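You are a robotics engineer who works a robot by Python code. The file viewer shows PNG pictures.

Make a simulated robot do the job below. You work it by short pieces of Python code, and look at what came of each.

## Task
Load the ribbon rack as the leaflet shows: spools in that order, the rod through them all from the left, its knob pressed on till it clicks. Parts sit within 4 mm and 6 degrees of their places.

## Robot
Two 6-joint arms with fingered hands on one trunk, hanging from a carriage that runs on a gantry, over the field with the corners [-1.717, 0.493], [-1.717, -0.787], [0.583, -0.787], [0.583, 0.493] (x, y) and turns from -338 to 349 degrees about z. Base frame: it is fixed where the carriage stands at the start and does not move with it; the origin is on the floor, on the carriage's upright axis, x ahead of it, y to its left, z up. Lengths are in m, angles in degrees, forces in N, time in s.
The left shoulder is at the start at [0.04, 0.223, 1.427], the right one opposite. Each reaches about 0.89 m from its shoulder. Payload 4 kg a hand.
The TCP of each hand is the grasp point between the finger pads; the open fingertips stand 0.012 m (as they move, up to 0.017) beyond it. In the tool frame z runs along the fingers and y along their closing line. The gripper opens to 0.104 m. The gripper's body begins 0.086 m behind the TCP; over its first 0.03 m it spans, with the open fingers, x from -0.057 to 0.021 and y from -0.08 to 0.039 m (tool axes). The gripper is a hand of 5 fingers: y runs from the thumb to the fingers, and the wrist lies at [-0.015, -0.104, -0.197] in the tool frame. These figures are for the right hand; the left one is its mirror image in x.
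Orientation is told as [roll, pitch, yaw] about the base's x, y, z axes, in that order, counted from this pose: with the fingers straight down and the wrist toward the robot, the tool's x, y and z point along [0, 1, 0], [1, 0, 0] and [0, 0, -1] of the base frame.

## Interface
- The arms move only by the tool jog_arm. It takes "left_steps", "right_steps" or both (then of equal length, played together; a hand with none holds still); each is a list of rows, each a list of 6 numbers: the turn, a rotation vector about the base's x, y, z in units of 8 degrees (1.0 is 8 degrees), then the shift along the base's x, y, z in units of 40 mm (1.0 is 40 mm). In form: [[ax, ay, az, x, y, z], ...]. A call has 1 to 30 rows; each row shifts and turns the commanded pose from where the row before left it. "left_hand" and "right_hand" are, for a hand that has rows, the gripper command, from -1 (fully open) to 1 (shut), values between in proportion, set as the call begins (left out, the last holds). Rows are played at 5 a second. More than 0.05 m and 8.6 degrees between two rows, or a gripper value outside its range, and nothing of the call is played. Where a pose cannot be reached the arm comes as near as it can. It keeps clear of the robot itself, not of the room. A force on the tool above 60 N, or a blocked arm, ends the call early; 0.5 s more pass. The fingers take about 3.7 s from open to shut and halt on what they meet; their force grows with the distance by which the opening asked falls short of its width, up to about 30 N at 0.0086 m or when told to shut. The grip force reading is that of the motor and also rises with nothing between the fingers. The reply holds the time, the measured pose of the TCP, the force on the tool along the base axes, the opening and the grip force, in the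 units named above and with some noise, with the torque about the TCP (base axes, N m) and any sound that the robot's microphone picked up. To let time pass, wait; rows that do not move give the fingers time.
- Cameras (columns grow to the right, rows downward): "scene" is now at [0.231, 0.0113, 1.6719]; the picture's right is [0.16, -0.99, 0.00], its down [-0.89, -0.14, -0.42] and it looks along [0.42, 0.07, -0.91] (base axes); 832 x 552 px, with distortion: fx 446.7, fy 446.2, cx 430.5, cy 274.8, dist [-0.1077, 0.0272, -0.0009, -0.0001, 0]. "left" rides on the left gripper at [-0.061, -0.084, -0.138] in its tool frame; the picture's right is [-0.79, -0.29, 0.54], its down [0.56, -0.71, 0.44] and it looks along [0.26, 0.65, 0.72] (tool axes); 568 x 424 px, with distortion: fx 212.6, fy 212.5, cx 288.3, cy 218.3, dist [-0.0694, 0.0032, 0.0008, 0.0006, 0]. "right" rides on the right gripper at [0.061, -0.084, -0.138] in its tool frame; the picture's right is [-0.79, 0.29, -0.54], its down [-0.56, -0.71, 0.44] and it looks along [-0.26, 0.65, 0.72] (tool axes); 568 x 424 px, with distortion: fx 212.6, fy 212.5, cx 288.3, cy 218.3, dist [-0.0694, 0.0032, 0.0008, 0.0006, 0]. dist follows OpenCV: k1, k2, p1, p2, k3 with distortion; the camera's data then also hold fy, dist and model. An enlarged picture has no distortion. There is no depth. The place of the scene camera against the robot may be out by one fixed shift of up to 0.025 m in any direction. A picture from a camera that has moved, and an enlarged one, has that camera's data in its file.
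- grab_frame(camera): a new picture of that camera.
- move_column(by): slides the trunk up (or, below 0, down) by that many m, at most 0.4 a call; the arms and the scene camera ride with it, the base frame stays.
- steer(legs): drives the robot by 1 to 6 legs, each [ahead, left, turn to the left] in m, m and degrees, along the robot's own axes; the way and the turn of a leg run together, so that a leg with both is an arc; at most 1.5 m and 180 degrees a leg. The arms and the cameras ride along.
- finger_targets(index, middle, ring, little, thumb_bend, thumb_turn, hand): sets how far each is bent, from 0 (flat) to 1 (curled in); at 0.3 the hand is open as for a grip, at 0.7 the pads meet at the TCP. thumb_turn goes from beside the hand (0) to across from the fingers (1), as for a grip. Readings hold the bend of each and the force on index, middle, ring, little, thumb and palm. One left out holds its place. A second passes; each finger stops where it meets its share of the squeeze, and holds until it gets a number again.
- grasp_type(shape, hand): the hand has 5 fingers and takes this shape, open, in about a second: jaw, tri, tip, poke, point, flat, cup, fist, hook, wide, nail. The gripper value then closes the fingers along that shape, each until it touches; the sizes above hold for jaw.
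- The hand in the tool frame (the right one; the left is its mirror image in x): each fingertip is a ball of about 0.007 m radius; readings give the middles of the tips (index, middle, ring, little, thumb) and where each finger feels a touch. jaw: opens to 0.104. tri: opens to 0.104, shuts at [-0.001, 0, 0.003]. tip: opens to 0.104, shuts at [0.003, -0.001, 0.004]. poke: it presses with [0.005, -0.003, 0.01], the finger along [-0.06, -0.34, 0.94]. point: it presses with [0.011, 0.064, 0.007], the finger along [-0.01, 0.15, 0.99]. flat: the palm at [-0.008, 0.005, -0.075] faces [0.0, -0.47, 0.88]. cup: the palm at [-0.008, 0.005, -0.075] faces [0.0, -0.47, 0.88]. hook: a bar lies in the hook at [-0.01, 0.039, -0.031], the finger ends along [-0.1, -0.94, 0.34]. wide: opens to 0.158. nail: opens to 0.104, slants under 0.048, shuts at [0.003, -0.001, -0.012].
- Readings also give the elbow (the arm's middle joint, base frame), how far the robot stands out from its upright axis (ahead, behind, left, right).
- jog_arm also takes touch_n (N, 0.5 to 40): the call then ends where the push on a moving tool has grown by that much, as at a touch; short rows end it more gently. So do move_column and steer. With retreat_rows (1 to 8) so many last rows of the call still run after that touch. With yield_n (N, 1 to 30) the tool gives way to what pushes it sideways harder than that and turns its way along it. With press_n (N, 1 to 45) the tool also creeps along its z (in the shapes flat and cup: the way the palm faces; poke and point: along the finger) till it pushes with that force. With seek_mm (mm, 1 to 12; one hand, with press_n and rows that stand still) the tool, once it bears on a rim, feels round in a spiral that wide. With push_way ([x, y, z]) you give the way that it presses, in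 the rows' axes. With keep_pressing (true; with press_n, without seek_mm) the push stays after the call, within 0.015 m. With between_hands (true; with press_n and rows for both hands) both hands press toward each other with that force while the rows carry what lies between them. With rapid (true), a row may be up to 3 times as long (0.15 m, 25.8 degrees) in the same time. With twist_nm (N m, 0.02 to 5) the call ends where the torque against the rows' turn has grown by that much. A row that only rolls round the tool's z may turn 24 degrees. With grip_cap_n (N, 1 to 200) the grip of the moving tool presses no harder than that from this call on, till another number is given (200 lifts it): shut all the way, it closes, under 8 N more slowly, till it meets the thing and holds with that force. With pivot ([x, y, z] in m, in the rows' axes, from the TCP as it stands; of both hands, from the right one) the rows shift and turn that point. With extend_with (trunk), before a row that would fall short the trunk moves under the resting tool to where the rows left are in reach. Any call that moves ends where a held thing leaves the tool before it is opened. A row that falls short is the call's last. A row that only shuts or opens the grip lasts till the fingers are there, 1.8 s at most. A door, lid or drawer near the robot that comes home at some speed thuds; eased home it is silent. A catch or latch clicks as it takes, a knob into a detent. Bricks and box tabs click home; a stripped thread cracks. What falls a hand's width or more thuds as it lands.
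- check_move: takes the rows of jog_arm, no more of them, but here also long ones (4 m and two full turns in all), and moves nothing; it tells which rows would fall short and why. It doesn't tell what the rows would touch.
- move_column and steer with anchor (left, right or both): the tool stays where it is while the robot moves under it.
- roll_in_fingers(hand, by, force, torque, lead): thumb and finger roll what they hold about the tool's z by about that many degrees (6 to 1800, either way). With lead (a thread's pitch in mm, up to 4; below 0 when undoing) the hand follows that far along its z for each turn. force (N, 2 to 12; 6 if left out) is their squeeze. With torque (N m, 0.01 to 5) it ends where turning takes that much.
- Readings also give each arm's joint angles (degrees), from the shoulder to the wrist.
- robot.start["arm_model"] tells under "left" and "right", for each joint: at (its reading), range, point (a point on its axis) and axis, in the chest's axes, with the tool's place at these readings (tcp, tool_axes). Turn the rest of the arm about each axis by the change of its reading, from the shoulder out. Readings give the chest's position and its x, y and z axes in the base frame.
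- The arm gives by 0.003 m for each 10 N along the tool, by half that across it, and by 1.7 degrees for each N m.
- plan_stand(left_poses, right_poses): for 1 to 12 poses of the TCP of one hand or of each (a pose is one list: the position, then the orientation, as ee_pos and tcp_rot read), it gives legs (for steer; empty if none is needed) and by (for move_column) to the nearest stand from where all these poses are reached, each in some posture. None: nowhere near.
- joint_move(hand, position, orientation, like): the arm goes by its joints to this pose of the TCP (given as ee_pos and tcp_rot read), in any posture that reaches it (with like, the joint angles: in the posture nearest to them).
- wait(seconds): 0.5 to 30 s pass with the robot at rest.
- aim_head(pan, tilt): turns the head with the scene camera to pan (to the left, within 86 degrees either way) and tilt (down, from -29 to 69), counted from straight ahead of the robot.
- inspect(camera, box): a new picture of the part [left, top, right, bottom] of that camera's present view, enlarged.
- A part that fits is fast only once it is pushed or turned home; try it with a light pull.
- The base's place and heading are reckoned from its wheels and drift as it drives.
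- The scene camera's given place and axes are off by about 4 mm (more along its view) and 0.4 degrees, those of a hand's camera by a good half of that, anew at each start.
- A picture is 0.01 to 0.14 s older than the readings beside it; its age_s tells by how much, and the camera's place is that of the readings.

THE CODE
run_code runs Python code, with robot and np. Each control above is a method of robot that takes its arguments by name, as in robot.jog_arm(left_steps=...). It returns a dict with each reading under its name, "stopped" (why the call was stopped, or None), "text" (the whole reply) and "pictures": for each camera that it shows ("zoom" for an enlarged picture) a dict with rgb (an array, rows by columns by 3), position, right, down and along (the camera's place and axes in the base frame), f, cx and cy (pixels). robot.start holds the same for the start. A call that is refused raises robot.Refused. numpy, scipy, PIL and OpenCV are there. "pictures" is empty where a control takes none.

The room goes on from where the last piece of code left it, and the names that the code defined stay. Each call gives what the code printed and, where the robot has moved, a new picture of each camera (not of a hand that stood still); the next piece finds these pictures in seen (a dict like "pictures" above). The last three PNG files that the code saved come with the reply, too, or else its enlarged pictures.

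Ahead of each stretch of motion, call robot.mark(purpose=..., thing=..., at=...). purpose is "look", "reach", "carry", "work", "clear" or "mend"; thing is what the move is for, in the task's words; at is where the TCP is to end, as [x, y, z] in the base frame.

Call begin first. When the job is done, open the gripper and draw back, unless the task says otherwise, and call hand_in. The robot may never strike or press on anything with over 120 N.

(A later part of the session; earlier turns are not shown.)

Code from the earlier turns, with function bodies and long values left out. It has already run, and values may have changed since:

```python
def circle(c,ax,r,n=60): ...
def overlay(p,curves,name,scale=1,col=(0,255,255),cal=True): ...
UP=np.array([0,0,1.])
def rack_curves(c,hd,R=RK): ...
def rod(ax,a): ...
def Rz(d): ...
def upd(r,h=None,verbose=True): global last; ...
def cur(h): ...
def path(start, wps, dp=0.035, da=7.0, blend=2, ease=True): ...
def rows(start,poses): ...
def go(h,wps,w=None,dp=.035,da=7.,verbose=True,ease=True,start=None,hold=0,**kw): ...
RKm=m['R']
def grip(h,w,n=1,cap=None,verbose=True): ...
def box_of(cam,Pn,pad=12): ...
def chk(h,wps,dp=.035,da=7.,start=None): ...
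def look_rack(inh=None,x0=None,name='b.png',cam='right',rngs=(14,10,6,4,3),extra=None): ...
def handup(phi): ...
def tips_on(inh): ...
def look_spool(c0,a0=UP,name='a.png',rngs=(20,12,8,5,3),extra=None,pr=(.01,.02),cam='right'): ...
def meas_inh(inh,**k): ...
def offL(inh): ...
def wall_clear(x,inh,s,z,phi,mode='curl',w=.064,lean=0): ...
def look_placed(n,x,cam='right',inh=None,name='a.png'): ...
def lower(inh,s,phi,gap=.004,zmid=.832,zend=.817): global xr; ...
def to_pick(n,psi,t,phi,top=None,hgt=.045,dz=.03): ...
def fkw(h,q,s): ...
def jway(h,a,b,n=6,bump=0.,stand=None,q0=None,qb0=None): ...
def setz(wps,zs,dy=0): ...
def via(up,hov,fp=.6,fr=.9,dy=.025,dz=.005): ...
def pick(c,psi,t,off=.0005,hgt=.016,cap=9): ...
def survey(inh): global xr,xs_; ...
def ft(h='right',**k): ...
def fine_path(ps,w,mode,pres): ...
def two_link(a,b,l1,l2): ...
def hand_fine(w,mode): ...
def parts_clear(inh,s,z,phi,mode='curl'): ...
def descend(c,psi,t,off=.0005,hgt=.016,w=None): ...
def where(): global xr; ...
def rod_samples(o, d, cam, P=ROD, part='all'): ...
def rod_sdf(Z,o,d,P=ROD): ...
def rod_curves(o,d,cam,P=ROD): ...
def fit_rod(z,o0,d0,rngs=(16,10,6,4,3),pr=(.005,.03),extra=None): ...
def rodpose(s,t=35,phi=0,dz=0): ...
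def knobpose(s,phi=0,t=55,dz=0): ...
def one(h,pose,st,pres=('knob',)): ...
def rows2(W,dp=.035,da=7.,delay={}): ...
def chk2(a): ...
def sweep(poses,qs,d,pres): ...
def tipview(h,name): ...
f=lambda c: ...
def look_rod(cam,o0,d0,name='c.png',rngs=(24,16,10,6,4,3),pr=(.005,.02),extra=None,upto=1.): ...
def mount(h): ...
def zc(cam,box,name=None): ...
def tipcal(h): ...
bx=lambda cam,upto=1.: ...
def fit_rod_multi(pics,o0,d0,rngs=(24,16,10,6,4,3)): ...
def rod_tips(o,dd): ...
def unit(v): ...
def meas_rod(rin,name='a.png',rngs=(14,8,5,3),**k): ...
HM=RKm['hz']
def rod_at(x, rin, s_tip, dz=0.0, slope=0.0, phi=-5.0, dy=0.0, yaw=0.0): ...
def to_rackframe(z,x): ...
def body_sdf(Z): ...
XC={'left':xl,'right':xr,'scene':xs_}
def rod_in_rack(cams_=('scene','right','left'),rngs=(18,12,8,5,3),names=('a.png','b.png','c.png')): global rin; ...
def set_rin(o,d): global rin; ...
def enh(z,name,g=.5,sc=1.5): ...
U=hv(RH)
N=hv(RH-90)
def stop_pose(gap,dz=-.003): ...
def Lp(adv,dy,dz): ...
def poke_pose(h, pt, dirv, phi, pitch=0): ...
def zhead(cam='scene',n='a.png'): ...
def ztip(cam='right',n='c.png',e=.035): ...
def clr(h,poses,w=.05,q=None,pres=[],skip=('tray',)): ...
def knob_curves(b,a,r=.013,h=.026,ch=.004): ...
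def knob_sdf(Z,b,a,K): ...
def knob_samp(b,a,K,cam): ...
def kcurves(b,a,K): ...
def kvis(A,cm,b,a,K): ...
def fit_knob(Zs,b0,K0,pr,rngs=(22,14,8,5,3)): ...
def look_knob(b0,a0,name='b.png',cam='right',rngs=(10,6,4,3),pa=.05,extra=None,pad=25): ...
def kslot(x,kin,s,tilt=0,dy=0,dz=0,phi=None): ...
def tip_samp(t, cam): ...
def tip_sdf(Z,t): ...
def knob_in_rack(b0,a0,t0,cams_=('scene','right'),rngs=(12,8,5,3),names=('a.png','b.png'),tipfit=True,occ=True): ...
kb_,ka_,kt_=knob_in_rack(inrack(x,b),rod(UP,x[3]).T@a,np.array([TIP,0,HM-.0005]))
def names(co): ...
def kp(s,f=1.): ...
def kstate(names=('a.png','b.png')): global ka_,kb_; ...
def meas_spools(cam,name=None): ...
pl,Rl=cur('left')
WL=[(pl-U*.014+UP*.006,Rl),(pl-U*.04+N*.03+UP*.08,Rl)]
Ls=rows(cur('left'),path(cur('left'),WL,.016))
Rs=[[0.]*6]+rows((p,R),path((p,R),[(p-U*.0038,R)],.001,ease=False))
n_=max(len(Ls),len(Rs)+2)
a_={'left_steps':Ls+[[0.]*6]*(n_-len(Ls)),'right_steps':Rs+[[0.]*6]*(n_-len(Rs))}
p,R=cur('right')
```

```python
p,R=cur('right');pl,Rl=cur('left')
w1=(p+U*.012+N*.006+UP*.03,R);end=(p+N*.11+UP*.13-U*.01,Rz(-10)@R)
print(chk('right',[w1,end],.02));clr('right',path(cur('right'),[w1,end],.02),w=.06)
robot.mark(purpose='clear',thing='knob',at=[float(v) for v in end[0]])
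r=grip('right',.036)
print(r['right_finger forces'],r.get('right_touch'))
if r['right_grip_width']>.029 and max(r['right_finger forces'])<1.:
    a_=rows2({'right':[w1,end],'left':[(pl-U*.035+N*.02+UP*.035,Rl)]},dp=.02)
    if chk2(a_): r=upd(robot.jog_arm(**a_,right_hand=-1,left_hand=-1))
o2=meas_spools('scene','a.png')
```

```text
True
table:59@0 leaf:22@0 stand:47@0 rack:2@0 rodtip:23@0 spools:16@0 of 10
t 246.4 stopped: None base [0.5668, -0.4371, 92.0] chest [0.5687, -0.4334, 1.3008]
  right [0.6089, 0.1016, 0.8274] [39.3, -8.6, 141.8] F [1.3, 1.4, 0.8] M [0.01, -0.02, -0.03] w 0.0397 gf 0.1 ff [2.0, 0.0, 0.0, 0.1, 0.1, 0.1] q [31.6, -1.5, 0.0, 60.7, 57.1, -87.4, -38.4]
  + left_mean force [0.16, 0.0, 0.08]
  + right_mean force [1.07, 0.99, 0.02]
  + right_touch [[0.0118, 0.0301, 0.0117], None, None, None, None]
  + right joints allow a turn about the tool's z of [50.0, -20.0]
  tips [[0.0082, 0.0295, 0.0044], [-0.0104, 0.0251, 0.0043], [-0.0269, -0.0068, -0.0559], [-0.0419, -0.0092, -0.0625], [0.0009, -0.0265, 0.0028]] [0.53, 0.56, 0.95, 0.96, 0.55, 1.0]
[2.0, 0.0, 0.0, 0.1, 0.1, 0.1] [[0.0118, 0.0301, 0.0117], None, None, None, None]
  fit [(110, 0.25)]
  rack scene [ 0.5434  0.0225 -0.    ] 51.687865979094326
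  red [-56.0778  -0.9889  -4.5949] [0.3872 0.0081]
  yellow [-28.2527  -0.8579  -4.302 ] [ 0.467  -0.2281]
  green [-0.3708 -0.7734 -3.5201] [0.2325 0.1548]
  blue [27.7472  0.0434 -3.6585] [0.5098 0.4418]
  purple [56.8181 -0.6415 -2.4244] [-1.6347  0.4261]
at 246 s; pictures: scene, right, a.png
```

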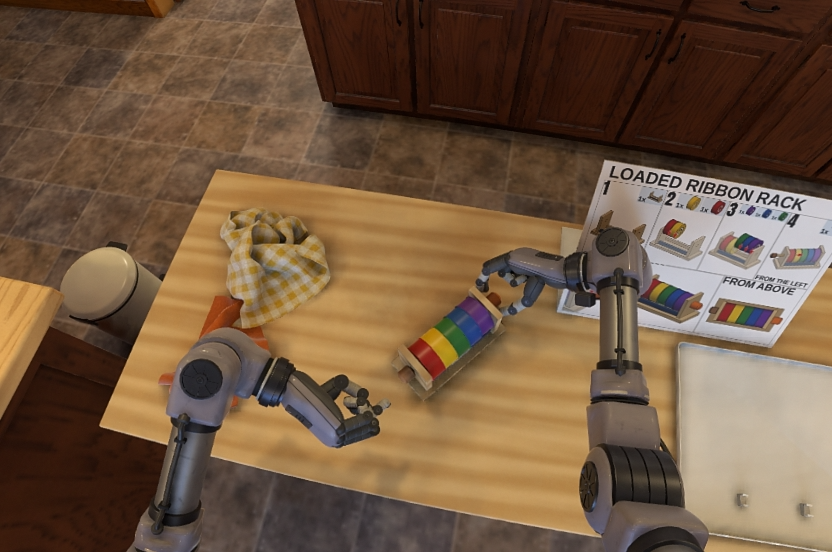

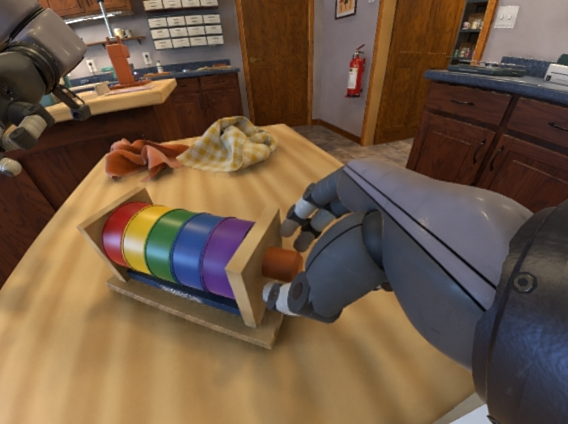

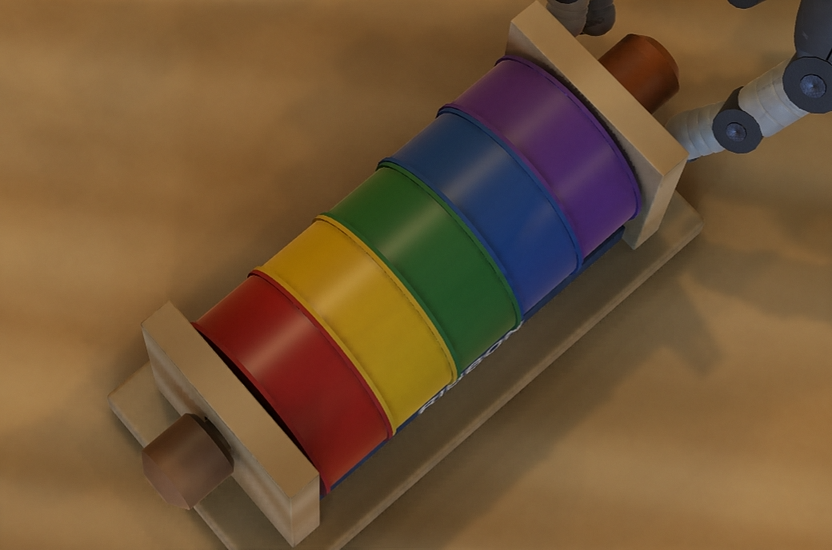

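```python
p,R=cur('right');pl,Rl=cur('left')
w0=(p+U*.008+UP*.005+N*.001,R);w1=(p+U*.014+N*.006+UP*.035,R);end=(p+N*.11+UP*.13-U*.01,Rz(-10)@R)
ps=path(cur('right'),[w0,w1,end],.018);clr('right',ps,w=.06)
a_=rows2({'right':[w0,w1,end],'left':[(pl-U*.035+N*.02+UP*.035,Rl)]},dp=.018)
if chk2(a_): r=upd(robot.jog_arm(**a_,right_hand=-1,left_hand=-1))
o2=meas_spools('scene','a.png');o1=meas_spools('right','b.png')
kb_,ka_,_=knob_in_rack(kb_,ka_,kt_,tipfit=False,names=(None,None))
z=zc('scene',[555,255,795,345],'c.png')
```

```text
table:55@0 leaf:20@0 stand:44@0 rack:3@0 rodtip:24@0 spools:16@0 of 12
t 249.3 stopped: None base [0.5668, -0.4371, 92.0] chest [0.5684, -0.4336, 1.3008]
  left [0.466, -0.1569, 0.9427] [67.0, 5.7, -61.0] F [0.1, 0.8, -0.3] M [0.01, 0.0, 0.0] w 0.0 gf 0.0 ff [0.0, 0.0, 0.0, 0.0, 0.1, 0.1] q [-17.7, 22.4, 0.0, 136.5, 91.2, -93.0, -144.3]
  right [0.6874, 0.0245, 0.9568] [39.6, -8.7, 131.7] F [-1.0, -0.3, -0.2] M [-0.01, 0.01, -0.01] w 0.0995 gf 0.0 ff [0.0, 0.0, 0.0, 0.0, 0.0, 0.1] q [12.4, 14.2, 0.0, 111.2, 70.2, -92.1, -4.9]
  + left joints allow a turn about the tool's z of [20.0, -160.0]
  + right joints allow a turn about the tool's z of [60.0, -60.0]
  fit [(110, 0.24)]
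  rack scene [0.5431 0.0225 0.0001] 51.6612033470983
  red [-56.0178  -0.9543  -4.6098] [0.4007 0.124 ]
  yellow [-28.3823  -1.0775  -4.3519] [ 0.3123 -0.2687]
  green [-0.26   -0.6314 -3.7578] [0.3023 0.155 ]
  blue [27.7341 -0.033  -3.7016] [0.4619 0.4053]
  purple [57.1073 -1.2186 -2.2447] [-2.3148  1.3376]
  fit [(112, 0.31)]
  rack right [ 0.5465  0.0217 -0.0029] 51.397828557721986
  red [-54.6963  -1.569   -4.9982] [0.2026 0.3144]
  yellow [-26.7027  -1.4242  -4.6335] [-0.0526  0.1538]
  green [ 1.108  -1.2605 -4.8257] [0.5008 0.3255]
  blue [28.8572 -0.2541 -4.528 ] [ 0.0757 -0.0857]
  purple [58.0331 -0.8219 -3.8707] [ 0.0079 -0.7391]
  fit [(109, 0.25)]
  rack scene [ 0.5431  0.0226 -0.    ] 51.668377297921495
  fit [(112, 0.31)]
  rack right [ 0.5465  0.0216 -0.0028] 51.42476933880582
  knobfit [(70, 0.24), (57, 0.22)]
  mouth [ 0.4328  0.6716 -1.3242] axis [ 1.      0.0051 -0.0003] tip [21.1806  0.4659 -0.7418]
at 249 s; pictures: scene, right, left, a.png, b.png, c.png
```

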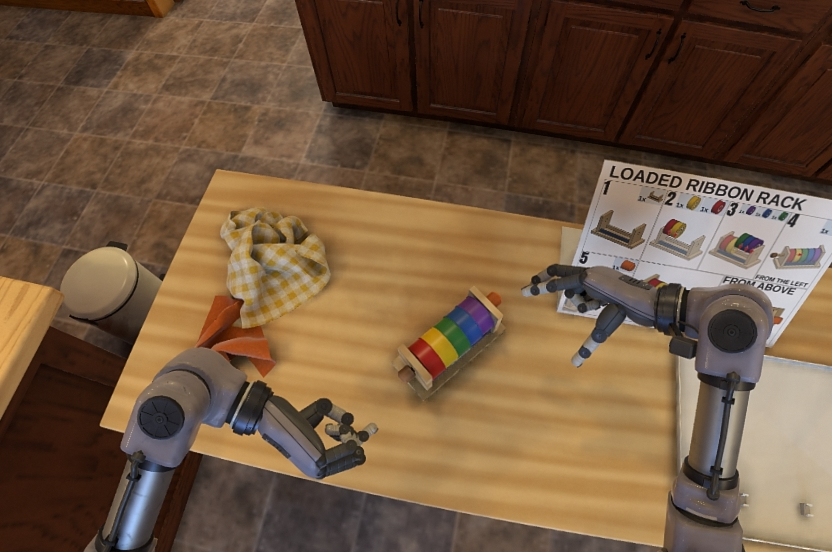

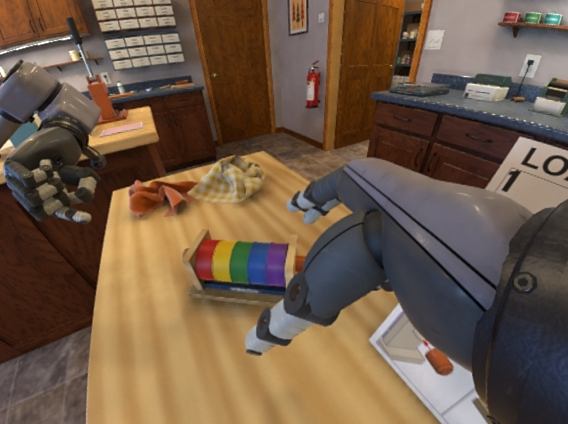

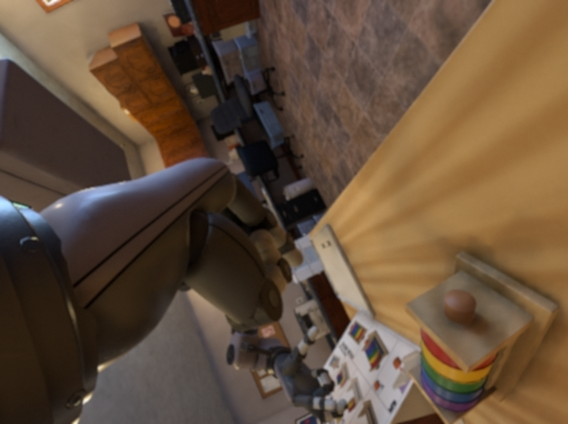

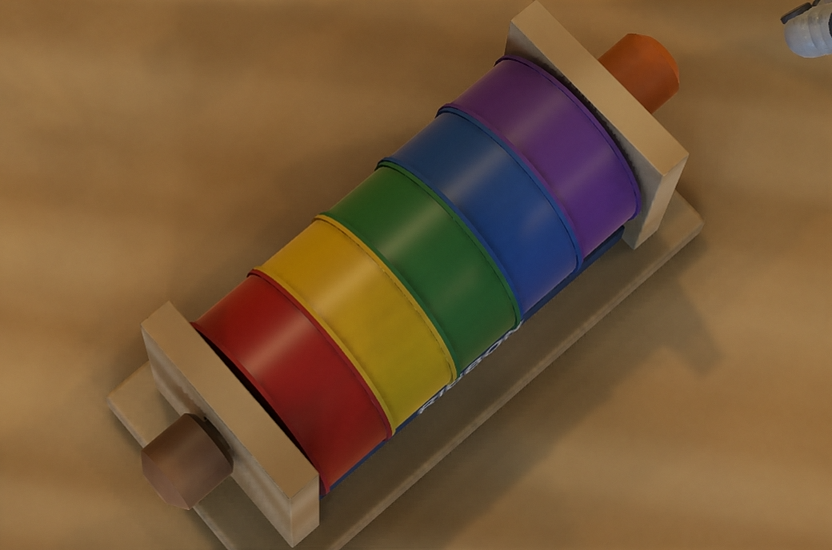

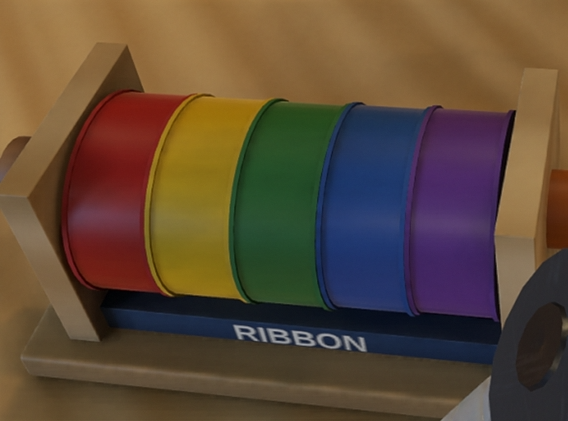

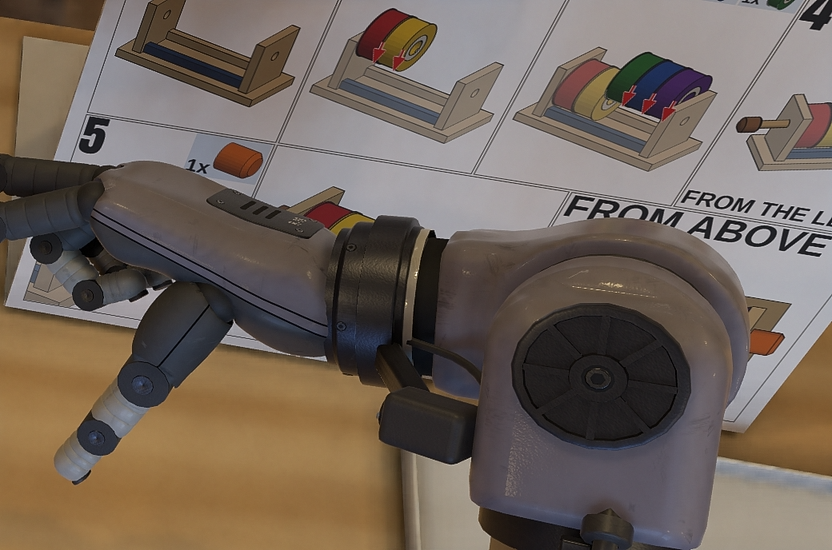

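```python
clr('left',[cur('left')],w=.104)
robot.mark(purpose='clear',thing='rod',at=[float(v) for v in cur('left')[0]])
r=upd(robot.grasp_type(shape='jaw',hand='left'))
def zgap(cam,sg,name):
    x=XC[cam]=look_rack(None,XC[cam],cam=cam,name=None,rngs=(9,5,3));Q=rod(UP,x[3])
    pts=np.array([[sg*a_,b_,c_] for a_ in (.05,.09) for b_ in (-.038,.038) for c_ in (.81,.86)])@Q.T+x[:3];z=zc(cam,box_of(cam,pts,2))
    cv=[e+UP*x[2] for e in rack_curves(x[:2],x[3],RKm)]+[circle(x[:3]+Q@np.array([sg*.070,-.0006,HM-.004]),Q[:,0],.035)]
    overlay(z,cv,name,1.3 if cam=='scene' else 1.8)
zgap('right',1,'b.png');zgap('scene',-1,'a.png')
```

```text
cloth:74@0 of 1
t 250.2 stopped: None base [0.5668, -0.4371, 92.0] chest [0.5684, -0.4336, 1.3008]
  left [0.466, -0.1569, 0.9427] [67.0, 5.7, -61.0] F [0.0, 0.6, 0.0] M [-0.03, -0.02, -0.01] w 0.0931 gf 0.1 ff [0.0, 0.0, 0.0, 0.1, 0.0, 0.1] q [-17.7, 22.4, 0.0, 136.5, 91.1, -93.1, -144.3]
  right [0.6871, 0.0248, 0.9569] [39.6, -8.7, 131.8] F [-0.3, 0.0, -0.3] M [0.01, 0.0, 0.02] w 0.0995 gf 0.0 ff [0.0, 0.0, 0.0, 0.1, 0.0, 0.2] q [12.4, 14.2, 0.0, 111.1, 70.3, -92.1, -5.0]
  fit [(111, 0.27)]
  rack right [ 0.5472  0.0216 -0.0032] 51.498662464425735
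  fit [(110, 0.24)]
  rack scene [ 0.5433  0.0224 -0.0003] 51.63939013214368
at 251 s; pictures: scene, left, b.png, a.png
```

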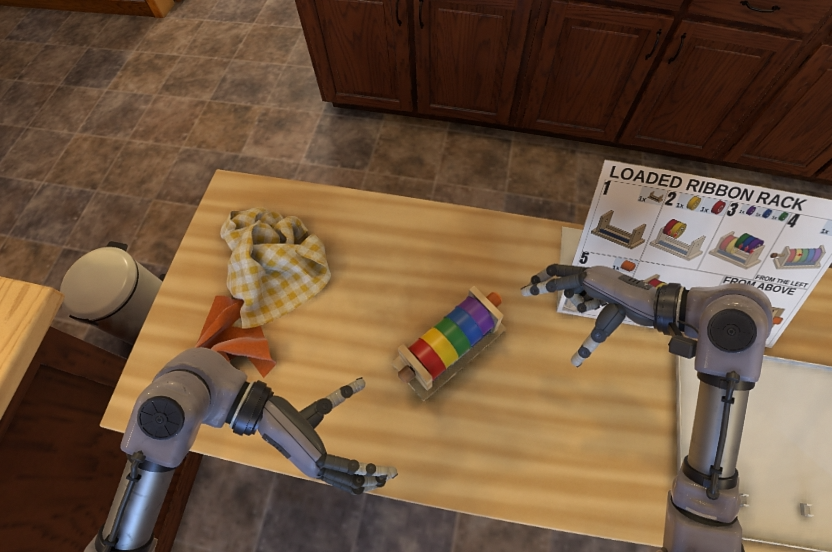

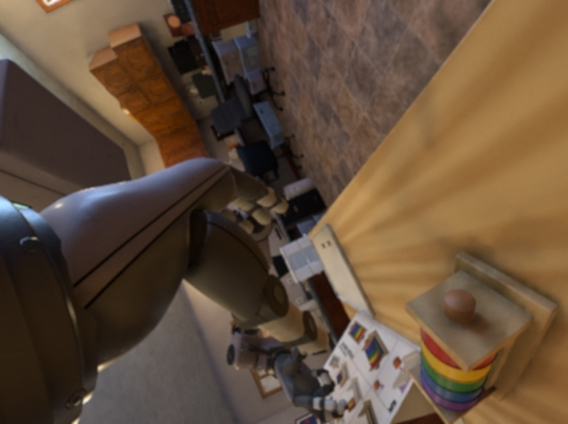

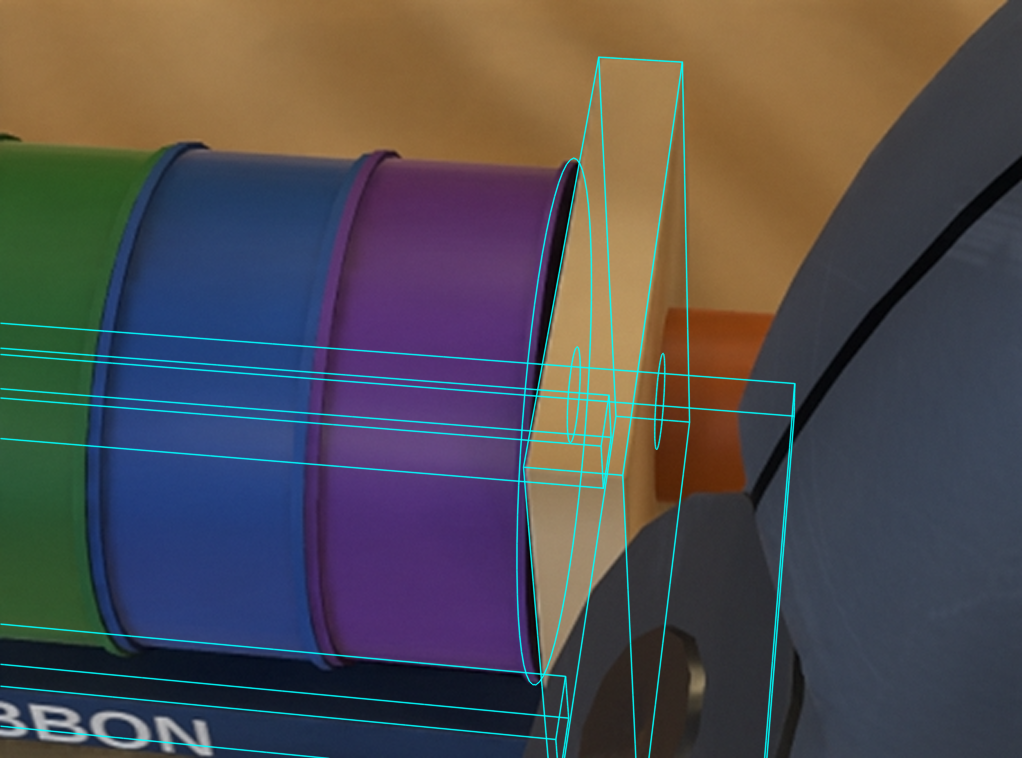

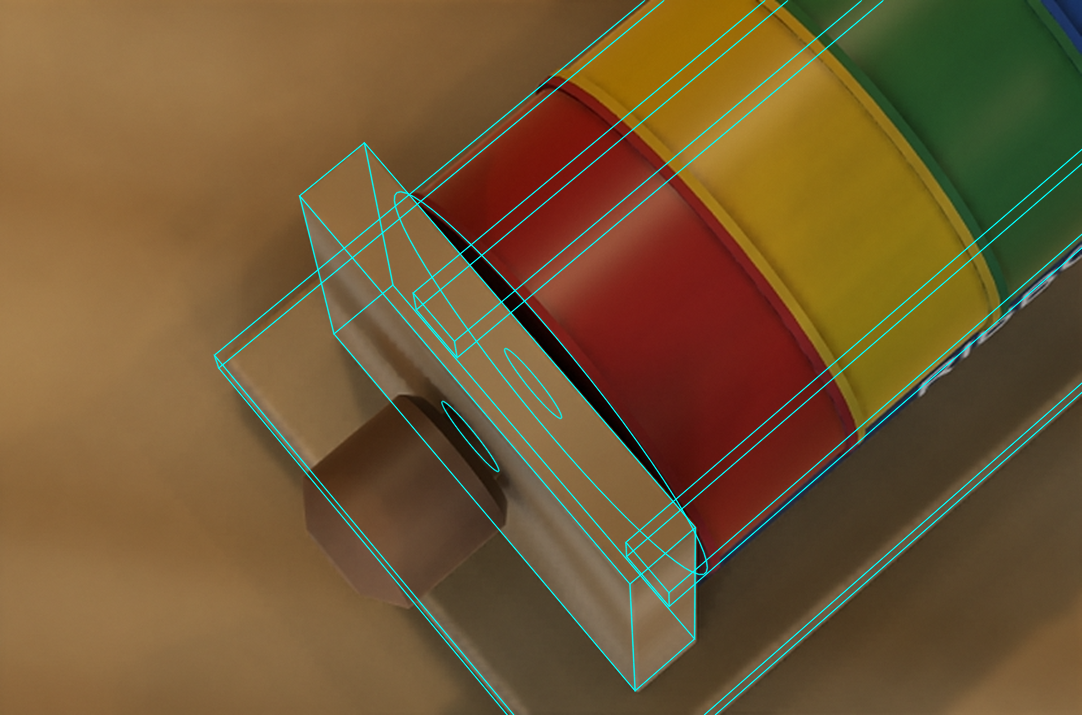

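Request:
hand_in()

```text
Handed in.
```

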